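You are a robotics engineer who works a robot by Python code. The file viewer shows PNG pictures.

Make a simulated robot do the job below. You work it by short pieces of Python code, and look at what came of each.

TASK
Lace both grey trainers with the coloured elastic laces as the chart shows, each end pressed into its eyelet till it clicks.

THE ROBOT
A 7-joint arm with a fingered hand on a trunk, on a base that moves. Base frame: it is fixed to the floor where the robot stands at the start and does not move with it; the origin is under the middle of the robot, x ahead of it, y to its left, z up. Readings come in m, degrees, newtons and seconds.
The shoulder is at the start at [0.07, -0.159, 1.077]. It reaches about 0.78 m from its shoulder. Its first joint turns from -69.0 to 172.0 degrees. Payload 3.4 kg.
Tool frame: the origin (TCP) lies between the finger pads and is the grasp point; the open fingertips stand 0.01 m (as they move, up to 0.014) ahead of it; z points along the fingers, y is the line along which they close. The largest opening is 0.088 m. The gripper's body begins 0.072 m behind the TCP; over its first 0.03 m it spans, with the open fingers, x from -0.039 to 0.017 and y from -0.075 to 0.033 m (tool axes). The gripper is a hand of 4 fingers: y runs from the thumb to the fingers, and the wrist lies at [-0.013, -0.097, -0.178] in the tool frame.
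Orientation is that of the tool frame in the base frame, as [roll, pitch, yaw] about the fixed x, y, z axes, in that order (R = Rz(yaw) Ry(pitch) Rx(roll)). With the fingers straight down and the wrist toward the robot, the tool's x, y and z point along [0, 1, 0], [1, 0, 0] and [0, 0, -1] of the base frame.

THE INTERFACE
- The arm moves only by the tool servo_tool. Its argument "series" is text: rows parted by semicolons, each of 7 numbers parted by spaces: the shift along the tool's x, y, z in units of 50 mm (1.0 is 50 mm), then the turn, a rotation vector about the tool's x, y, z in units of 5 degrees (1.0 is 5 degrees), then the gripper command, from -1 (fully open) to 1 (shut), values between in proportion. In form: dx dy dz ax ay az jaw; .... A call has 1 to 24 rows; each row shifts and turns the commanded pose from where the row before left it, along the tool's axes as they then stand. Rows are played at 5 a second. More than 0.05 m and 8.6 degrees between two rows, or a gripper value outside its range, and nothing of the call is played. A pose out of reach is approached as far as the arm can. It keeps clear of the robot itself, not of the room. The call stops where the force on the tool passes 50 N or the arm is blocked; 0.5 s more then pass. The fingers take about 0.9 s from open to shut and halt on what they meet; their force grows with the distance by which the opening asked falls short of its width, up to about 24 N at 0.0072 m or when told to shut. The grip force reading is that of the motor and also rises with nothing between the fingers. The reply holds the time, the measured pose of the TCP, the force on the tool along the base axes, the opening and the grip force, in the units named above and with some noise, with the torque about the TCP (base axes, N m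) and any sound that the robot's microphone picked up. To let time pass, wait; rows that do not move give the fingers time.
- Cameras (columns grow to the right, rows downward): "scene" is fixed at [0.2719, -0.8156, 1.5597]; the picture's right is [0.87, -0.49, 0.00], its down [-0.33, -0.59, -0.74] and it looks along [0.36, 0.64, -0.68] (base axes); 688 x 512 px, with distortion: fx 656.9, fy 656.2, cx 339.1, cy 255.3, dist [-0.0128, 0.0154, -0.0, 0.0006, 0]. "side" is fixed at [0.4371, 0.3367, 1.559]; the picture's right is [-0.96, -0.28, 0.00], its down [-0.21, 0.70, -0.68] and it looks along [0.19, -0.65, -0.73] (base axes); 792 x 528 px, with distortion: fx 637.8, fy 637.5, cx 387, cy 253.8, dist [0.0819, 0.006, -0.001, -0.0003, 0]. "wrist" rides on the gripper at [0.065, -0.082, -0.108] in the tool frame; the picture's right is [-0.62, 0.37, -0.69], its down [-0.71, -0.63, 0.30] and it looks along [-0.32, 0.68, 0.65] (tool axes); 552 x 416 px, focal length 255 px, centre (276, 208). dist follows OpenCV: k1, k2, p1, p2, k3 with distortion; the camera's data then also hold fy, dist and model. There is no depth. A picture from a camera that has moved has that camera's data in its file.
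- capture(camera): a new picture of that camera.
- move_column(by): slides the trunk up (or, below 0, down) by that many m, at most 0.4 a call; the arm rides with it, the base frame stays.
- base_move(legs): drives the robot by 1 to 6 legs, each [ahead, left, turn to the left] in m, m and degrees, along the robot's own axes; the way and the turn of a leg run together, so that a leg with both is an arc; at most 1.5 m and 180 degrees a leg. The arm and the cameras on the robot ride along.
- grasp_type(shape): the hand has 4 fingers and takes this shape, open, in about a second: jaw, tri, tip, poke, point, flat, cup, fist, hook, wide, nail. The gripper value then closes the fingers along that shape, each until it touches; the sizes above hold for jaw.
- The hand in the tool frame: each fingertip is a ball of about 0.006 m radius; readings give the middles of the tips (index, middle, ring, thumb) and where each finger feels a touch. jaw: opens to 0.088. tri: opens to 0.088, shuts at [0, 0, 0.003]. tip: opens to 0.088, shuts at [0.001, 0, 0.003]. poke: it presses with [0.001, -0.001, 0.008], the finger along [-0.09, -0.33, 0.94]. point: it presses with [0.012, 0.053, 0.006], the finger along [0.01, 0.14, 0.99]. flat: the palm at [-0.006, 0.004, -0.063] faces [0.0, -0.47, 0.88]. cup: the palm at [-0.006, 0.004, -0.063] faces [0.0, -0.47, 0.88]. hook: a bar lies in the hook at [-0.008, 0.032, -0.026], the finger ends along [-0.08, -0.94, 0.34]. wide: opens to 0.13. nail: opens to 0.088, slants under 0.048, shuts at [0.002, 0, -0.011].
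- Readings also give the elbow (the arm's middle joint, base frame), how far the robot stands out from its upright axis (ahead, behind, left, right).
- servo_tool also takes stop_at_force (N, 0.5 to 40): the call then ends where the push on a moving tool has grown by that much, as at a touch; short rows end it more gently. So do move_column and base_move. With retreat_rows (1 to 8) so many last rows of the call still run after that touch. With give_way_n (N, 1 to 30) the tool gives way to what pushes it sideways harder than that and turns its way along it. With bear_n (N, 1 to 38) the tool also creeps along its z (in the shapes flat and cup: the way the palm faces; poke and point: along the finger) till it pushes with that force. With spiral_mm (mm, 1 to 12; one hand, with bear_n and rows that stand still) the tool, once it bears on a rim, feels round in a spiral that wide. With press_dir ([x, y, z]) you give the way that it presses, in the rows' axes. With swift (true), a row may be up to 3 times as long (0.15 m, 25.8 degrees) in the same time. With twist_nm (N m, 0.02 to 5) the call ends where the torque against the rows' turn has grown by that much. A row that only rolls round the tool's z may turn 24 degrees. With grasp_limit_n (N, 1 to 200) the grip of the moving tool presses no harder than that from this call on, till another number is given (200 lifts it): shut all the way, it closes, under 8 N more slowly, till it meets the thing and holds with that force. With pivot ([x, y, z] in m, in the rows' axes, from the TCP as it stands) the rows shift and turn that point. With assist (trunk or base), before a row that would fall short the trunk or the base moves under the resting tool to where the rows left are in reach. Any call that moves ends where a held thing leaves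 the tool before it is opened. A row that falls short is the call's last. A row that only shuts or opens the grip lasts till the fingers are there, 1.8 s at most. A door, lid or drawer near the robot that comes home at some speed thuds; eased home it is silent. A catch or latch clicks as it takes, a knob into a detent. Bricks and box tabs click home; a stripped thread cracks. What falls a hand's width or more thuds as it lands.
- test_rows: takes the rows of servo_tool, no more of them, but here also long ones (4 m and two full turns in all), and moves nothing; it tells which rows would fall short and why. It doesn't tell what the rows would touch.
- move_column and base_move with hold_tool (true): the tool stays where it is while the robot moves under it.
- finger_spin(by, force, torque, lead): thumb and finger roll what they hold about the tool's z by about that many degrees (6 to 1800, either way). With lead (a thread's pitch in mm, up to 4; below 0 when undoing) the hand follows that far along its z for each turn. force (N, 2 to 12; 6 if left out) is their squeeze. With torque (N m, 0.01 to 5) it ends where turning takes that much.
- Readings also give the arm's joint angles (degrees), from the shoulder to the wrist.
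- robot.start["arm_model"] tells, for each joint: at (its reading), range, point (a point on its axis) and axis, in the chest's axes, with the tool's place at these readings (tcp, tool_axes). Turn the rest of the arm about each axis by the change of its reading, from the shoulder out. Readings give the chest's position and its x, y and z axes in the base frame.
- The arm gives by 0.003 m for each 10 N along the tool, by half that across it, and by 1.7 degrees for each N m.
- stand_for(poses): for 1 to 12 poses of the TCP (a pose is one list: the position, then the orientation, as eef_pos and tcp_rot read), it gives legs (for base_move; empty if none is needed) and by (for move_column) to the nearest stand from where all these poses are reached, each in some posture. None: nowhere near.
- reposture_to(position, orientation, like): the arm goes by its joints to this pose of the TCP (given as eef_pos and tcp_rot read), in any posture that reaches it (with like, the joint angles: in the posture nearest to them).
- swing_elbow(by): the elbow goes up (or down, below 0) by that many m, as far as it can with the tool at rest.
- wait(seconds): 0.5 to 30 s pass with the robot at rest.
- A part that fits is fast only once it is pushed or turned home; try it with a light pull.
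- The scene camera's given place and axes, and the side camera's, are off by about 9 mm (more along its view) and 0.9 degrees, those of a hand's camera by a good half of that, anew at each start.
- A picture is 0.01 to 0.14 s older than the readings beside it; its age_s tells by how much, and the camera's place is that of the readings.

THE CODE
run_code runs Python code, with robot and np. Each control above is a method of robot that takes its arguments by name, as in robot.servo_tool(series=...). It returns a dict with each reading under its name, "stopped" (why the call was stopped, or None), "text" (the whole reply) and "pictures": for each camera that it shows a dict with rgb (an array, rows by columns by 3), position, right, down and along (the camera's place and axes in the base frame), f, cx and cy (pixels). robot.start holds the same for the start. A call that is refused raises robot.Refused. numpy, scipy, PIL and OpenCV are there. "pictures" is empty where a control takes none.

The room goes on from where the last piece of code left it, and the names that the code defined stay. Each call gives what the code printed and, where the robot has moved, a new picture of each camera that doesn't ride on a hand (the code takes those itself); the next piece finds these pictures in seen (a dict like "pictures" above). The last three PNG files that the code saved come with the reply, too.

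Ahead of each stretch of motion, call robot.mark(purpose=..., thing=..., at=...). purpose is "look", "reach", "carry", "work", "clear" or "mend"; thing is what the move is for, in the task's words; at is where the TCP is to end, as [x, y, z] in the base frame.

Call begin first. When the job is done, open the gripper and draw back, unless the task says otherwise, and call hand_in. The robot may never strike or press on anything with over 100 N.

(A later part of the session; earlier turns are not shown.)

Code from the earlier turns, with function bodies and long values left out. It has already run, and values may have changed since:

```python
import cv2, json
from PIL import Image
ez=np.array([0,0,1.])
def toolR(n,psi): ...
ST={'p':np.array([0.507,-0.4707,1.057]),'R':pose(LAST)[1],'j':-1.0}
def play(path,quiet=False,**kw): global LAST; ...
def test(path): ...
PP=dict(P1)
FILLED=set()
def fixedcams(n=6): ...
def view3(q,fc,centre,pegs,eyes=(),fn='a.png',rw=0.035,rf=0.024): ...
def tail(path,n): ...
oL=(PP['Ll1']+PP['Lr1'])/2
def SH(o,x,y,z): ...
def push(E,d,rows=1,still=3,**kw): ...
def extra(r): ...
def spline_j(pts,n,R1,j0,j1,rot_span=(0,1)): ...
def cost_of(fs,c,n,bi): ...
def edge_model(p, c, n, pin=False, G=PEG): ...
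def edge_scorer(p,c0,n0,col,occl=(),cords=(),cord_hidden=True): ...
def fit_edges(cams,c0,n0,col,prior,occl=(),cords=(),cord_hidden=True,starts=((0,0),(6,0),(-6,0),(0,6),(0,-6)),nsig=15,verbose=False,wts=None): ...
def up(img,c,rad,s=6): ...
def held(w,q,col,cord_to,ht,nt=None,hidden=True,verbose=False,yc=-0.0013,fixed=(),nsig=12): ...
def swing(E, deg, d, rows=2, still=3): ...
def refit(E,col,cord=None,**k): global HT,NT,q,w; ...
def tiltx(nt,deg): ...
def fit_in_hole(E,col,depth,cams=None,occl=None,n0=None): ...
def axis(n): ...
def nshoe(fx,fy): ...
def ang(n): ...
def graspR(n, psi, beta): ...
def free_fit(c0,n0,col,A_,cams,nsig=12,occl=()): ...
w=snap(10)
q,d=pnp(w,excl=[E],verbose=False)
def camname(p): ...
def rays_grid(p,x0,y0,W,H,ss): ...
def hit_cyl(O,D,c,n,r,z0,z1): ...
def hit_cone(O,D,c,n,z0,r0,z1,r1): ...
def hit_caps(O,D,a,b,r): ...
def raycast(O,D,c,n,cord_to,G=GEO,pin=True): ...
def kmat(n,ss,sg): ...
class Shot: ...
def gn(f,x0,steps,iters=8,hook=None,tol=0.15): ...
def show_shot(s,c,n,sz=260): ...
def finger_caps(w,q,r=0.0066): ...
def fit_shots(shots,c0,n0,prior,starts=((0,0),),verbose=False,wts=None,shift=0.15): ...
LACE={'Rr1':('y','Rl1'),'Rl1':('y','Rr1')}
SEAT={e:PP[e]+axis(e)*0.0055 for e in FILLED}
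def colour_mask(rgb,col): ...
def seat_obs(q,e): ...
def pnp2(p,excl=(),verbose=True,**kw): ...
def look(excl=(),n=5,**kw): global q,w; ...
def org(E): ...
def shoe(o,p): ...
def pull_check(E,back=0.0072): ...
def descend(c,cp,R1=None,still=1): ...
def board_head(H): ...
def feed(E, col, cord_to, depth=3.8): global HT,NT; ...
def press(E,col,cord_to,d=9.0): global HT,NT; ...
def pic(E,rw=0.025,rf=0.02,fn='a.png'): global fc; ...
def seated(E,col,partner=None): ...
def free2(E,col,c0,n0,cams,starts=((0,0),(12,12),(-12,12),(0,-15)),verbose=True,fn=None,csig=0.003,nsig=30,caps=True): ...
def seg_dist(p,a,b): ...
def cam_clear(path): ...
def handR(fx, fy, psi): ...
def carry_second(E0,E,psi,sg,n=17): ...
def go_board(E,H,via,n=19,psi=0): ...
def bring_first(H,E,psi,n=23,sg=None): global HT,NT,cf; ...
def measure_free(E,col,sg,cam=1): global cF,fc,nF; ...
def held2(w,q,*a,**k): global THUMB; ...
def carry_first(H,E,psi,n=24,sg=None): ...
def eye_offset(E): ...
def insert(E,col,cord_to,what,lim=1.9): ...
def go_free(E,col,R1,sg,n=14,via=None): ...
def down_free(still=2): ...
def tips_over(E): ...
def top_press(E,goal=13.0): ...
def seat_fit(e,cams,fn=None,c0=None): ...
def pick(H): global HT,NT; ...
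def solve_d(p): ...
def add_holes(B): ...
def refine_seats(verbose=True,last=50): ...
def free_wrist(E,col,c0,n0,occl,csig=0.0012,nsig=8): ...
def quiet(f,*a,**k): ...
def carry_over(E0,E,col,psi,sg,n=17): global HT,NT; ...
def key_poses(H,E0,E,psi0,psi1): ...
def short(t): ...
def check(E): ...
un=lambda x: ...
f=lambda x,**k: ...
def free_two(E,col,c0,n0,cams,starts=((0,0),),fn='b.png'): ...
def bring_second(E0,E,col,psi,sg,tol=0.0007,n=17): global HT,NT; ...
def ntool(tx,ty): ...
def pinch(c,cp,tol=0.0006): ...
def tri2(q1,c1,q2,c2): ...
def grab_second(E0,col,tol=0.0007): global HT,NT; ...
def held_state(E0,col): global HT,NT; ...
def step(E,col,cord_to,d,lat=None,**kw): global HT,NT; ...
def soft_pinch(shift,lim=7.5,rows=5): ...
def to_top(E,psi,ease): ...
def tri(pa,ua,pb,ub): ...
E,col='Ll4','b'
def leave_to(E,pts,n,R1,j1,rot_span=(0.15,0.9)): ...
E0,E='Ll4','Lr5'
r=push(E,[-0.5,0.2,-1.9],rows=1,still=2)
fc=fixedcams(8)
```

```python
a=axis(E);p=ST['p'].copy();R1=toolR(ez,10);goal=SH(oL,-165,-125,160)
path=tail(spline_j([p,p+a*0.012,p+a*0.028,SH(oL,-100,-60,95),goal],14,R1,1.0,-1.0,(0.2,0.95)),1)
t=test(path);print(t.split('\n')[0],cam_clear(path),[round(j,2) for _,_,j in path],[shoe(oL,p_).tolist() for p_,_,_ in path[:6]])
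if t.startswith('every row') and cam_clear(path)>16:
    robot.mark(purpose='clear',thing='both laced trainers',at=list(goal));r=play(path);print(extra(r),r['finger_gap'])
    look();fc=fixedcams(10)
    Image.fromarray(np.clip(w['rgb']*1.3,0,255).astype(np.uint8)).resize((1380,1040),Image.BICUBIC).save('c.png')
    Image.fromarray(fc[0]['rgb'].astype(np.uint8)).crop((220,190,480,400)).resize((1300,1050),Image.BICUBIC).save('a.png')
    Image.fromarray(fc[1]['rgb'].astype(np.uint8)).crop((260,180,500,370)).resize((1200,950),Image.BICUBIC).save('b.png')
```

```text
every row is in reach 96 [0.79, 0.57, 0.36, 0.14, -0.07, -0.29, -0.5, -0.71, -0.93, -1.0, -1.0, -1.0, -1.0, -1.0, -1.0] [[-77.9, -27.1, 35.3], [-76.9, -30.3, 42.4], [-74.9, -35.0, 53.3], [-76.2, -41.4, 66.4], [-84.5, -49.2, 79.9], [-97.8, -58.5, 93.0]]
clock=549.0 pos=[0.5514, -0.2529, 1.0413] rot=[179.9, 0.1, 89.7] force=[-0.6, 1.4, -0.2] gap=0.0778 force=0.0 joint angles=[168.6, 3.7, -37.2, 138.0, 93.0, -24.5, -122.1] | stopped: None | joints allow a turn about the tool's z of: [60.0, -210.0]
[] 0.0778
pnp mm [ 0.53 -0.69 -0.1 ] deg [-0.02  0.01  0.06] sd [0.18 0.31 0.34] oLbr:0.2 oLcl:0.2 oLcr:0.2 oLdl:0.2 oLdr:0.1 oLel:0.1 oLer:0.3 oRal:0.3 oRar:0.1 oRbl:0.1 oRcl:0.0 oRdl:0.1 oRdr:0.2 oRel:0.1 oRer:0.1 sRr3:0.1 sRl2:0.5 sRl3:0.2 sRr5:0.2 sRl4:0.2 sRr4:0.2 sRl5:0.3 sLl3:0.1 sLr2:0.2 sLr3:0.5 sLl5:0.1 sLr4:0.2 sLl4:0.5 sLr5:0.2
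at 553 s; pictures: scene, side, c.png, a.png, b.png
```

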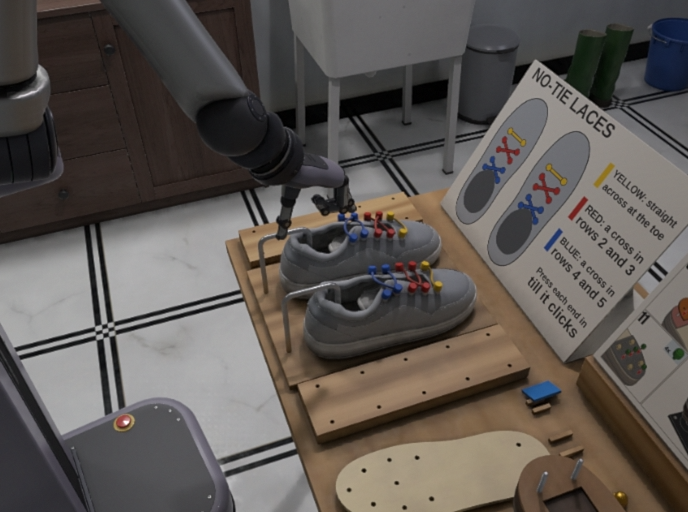

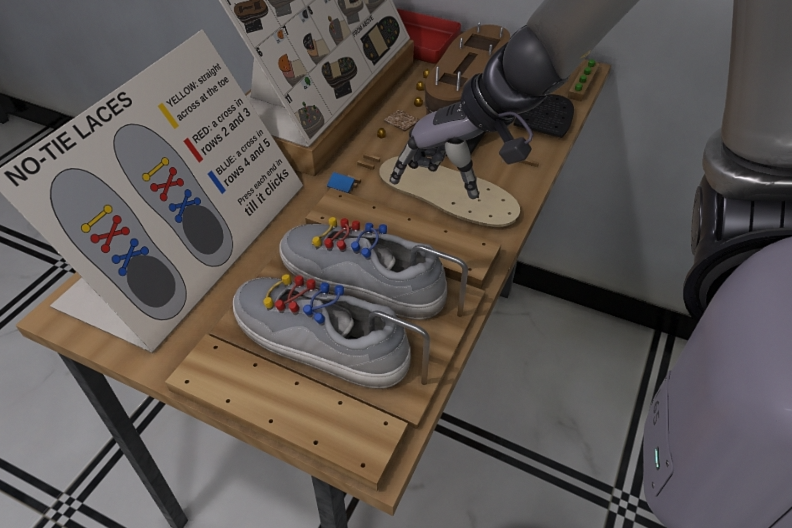

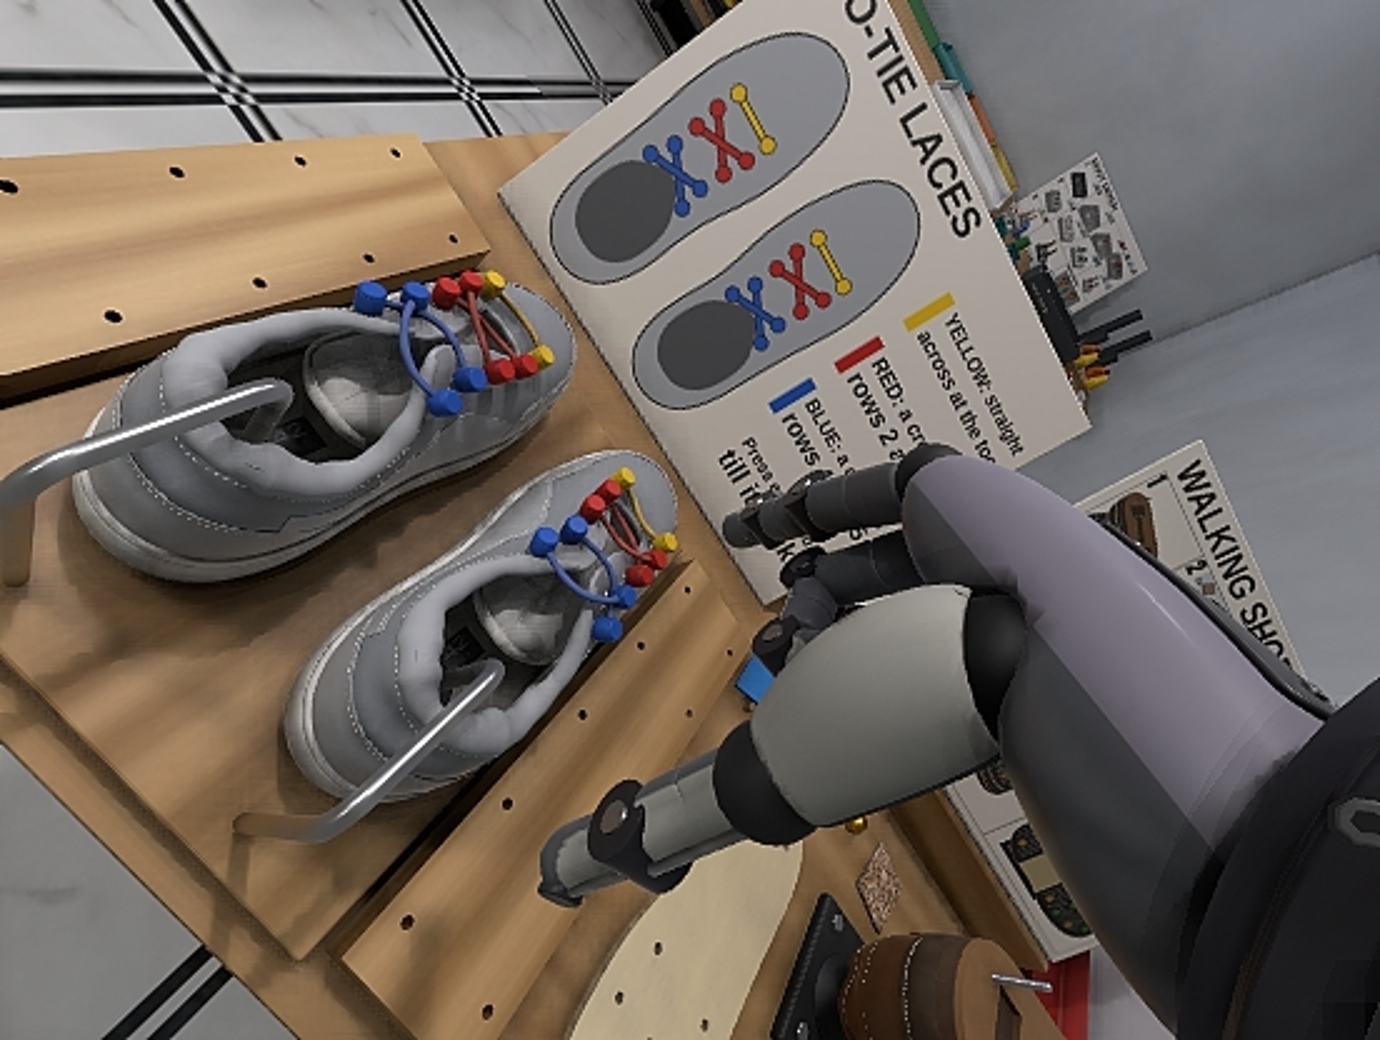

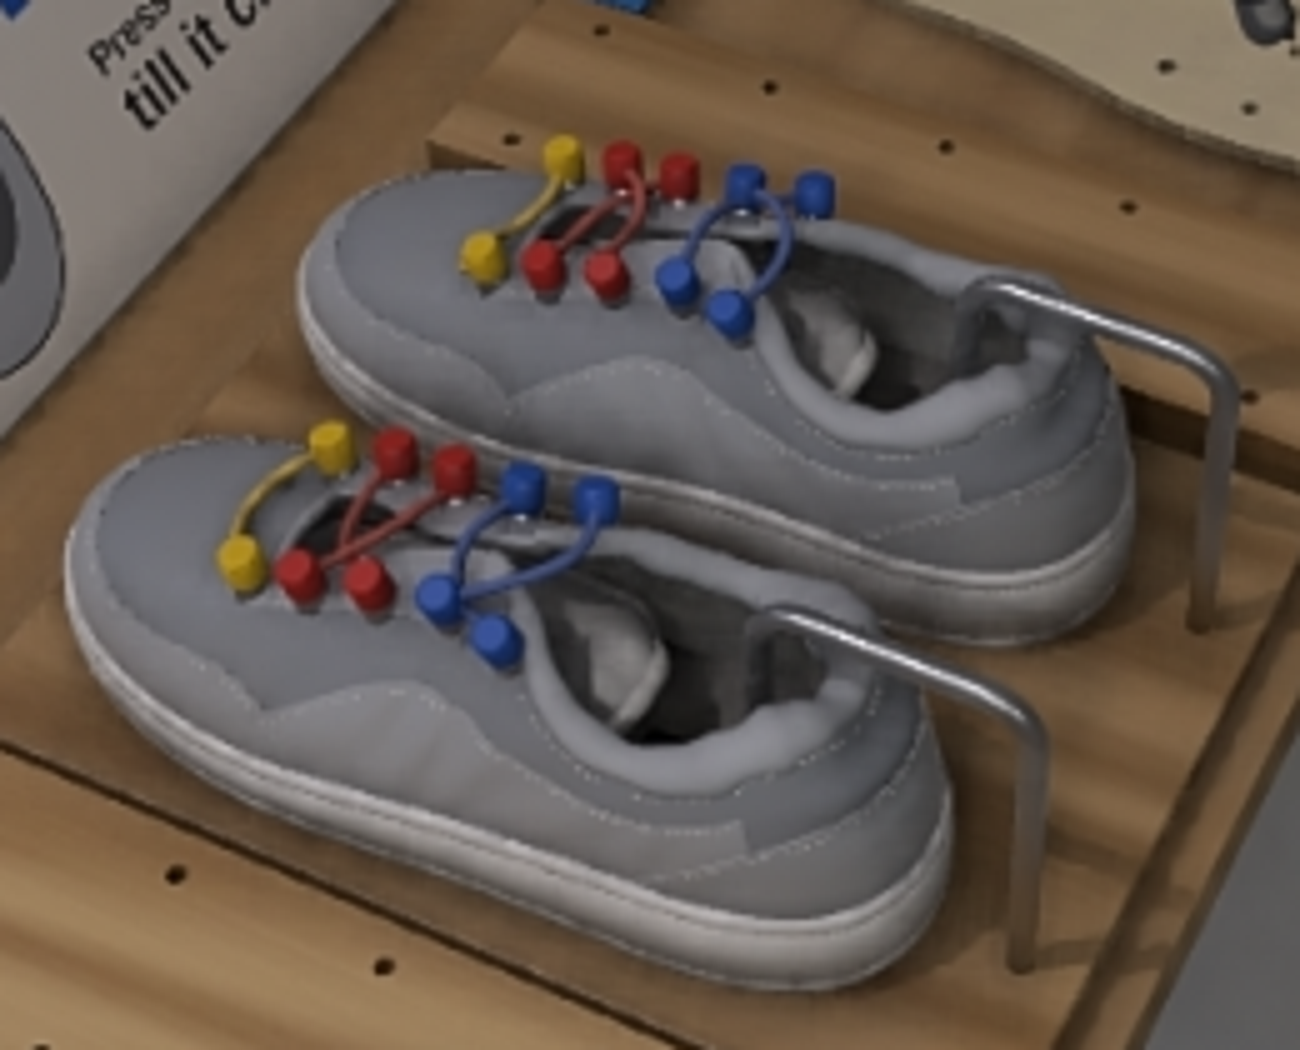

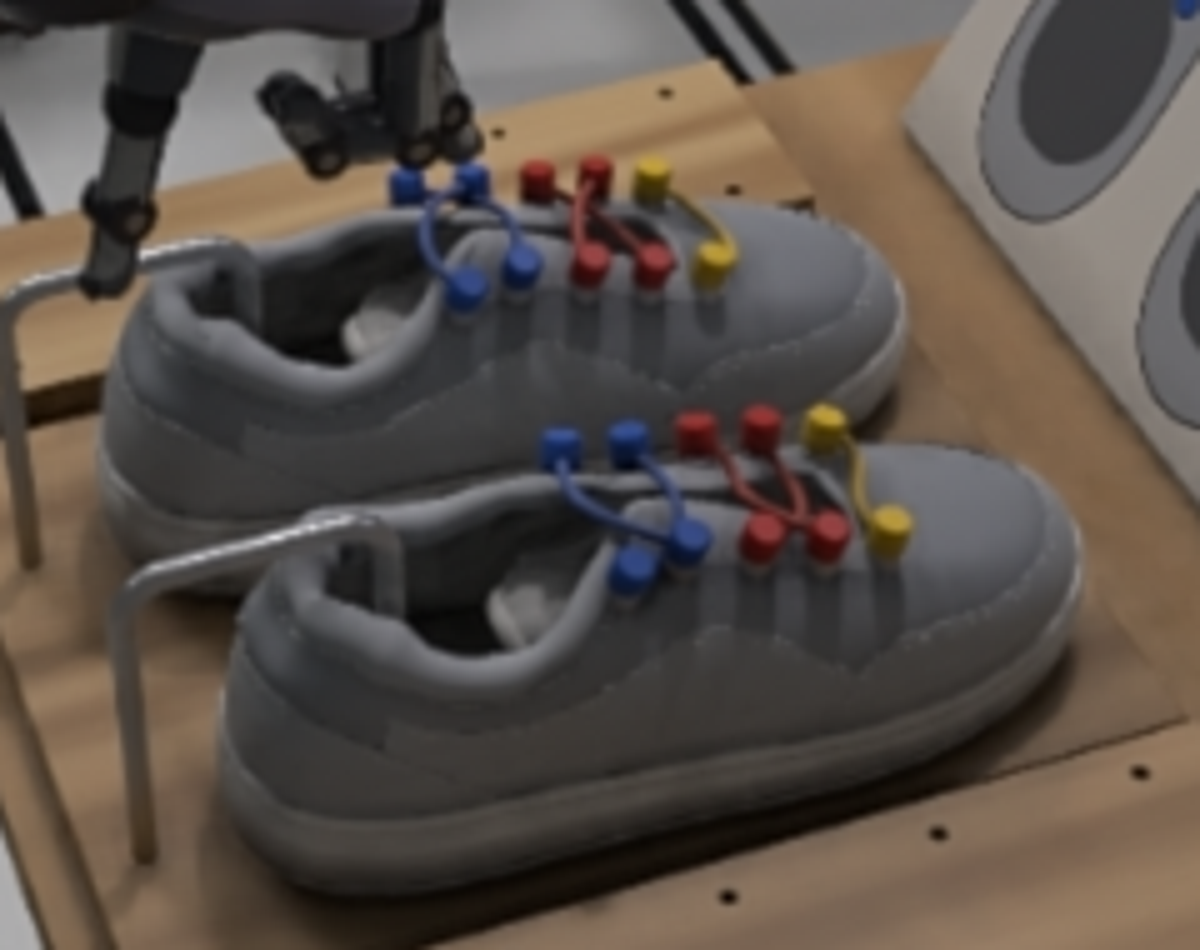

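```python
for e in sorted(FILLED):
    print(LACE[e],end=' ');seat_fit(e,[q,fc[0],fc[1]],c0=PP[e]+axis(e)*0.0055)
print(len(FILLED))
st=robot.start['pictures']
rows_=[]
for k,f_ in (('side',fc[0]),('scene',fc[1])):
    A_=st[k]['rgb'].astype(np.uint8);B_=f_['rgb'].astype(np.uint8)
    rows_.append(np.hstack([cv2.resize(A_,(780,int(780*A_.shape[0]/A_.shape[1]))),cv2.resize(B_,(780,int(780*A_.shape[0]/A_.shape[1])))]))
Image.fromarray(np.vstack(rows_)).save('a.png')
```

```text
('y', 'Lr1') Ll1 centre [-0.31 -0.03  6.02] tilt [-4.   1.4]
('r', 'Lr3') Ll2 centre [-0.19  0.05  5.81] tilt [-0.3 -0.9]
('r', 'Lr2') Ll3 centre [ 0.09 -0.36  5.73] tilt [-2.1 -2.3]
('b', 'Lr5') Ll4 centre [-0.11 -0.18  5.8 ] tilt [-0.3 -1.7]
('b', 'Lr4') Ll5 centre [ 0.02 -0.47  5.19] tilt [-5.5 -3.8]
('y', 'Ll1') Lr1 centre [0.08 0.12 5.43] tilt [-1.4 -0.3]
('r', 'Ll3') Lr2 centre [ 0.07 -0.05  5.67] tilt [-0.5 -0.6]
('r', 'Ll2') Lr3 centre [0.2  0.03 5.87] tilt [-0.2  0.4]
('b', 'Ll5') Lr4 centre [-0.11  0.19  5.79] tilt [-2.9  0.1]
('b', 'Ll4') Lr5 centre [ 0.02 -0.14  5.75] tilt [-1.4 -0.3]
('y', 'Rr1') Rl1 centre [0.08 0.14 5.75] tilt [-1.2  3.8]
('r', 'Rr3') Rl2 centre [ 0.14 -0.44  5.81] tilt [ 0.1 -2.5]
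('r', 'Rr2') Rl3 centre [-0.33  0.5   6.07] tilt [-4.5  5.5]
('b', 'Rr5') Rl4 centre [-0.27 -0.29  5.7 ] tilt [-5.4 -0.3]
('b', 'Rr4') Rl5 centre [ 0.07 -0.11  5.6 ] tilt [-1.1  0.6]
('y', 'Rl1') Rr1 centre [-0.04  0.05  5.93] tilt [-2.1  0.4]
('r', 'Rl3') Rr2 centre [-0.14  0.34  5.27] tilt [-2.8  2.5]
('r', 'Rl2') Rr3 centre [0.02 0.29 5.39] tilt [-1.7  0.1]
('b', 'Rl5') Rr4 centre [-0.03  0.11  5.34] tilt [1.  1.1]
('b', 'Rl4') Rr5 centre [-0.01  0.14  5.82] tilt [-2.2  0. ]
20
at 553 s; pictures: a.png
```

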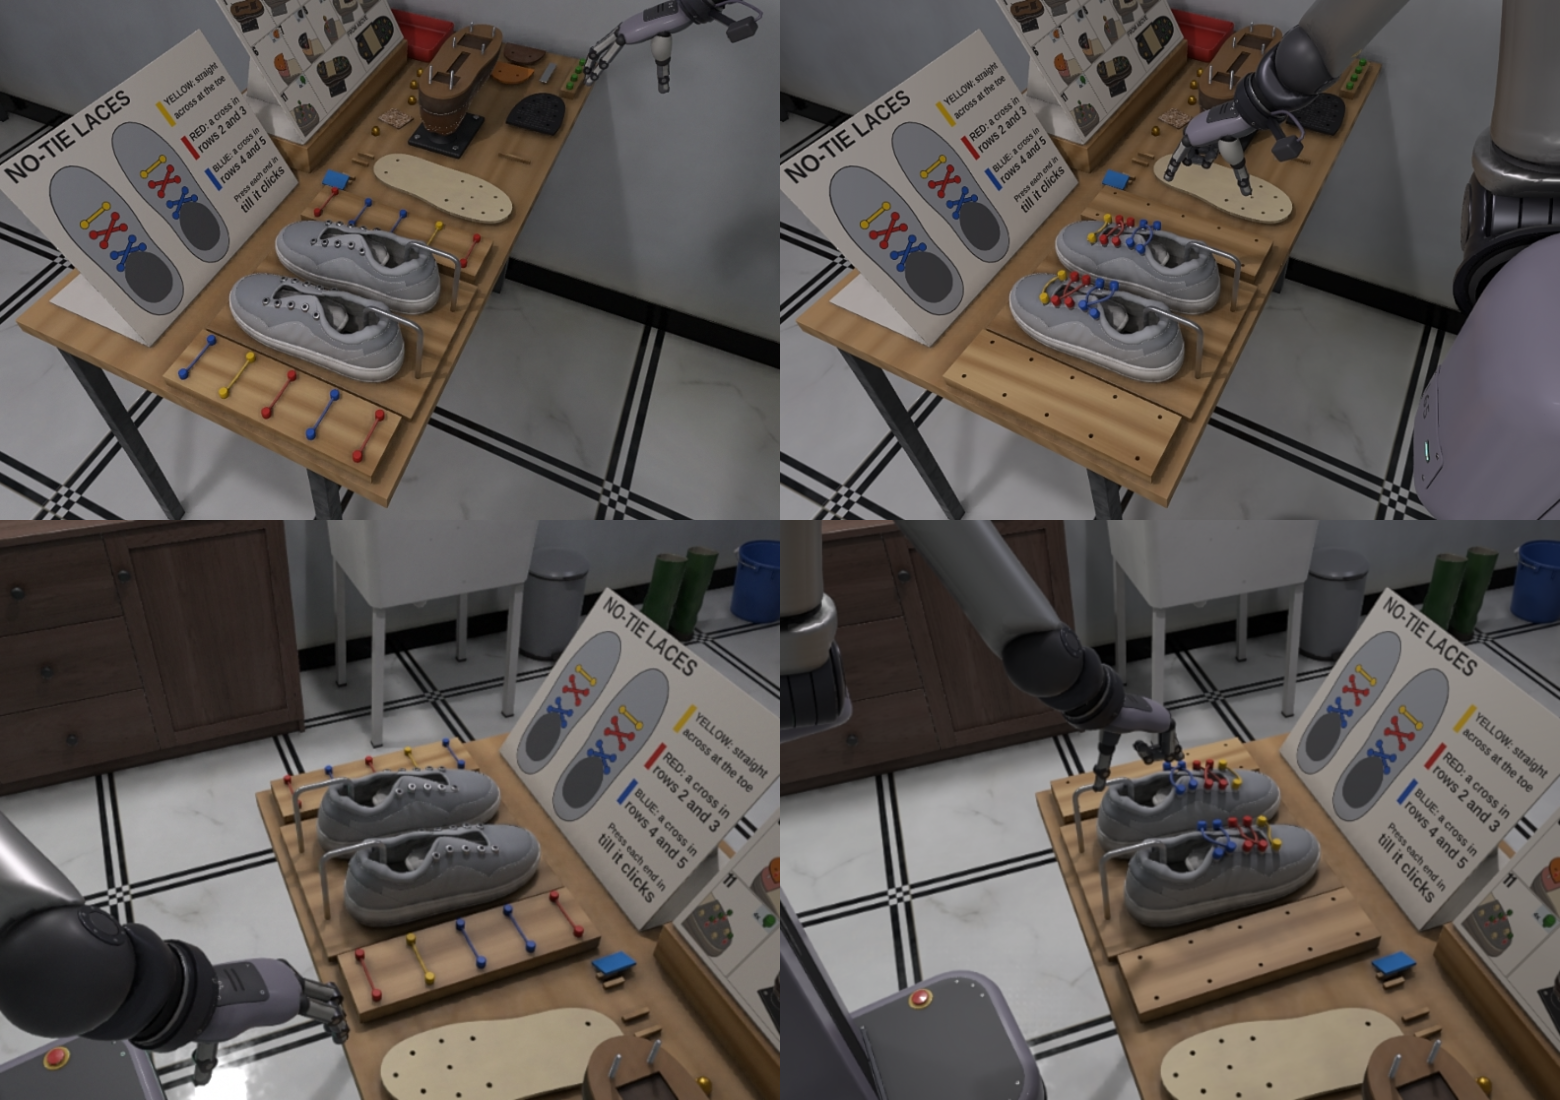

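Request:
hand_in()

```text
Handed in.
```

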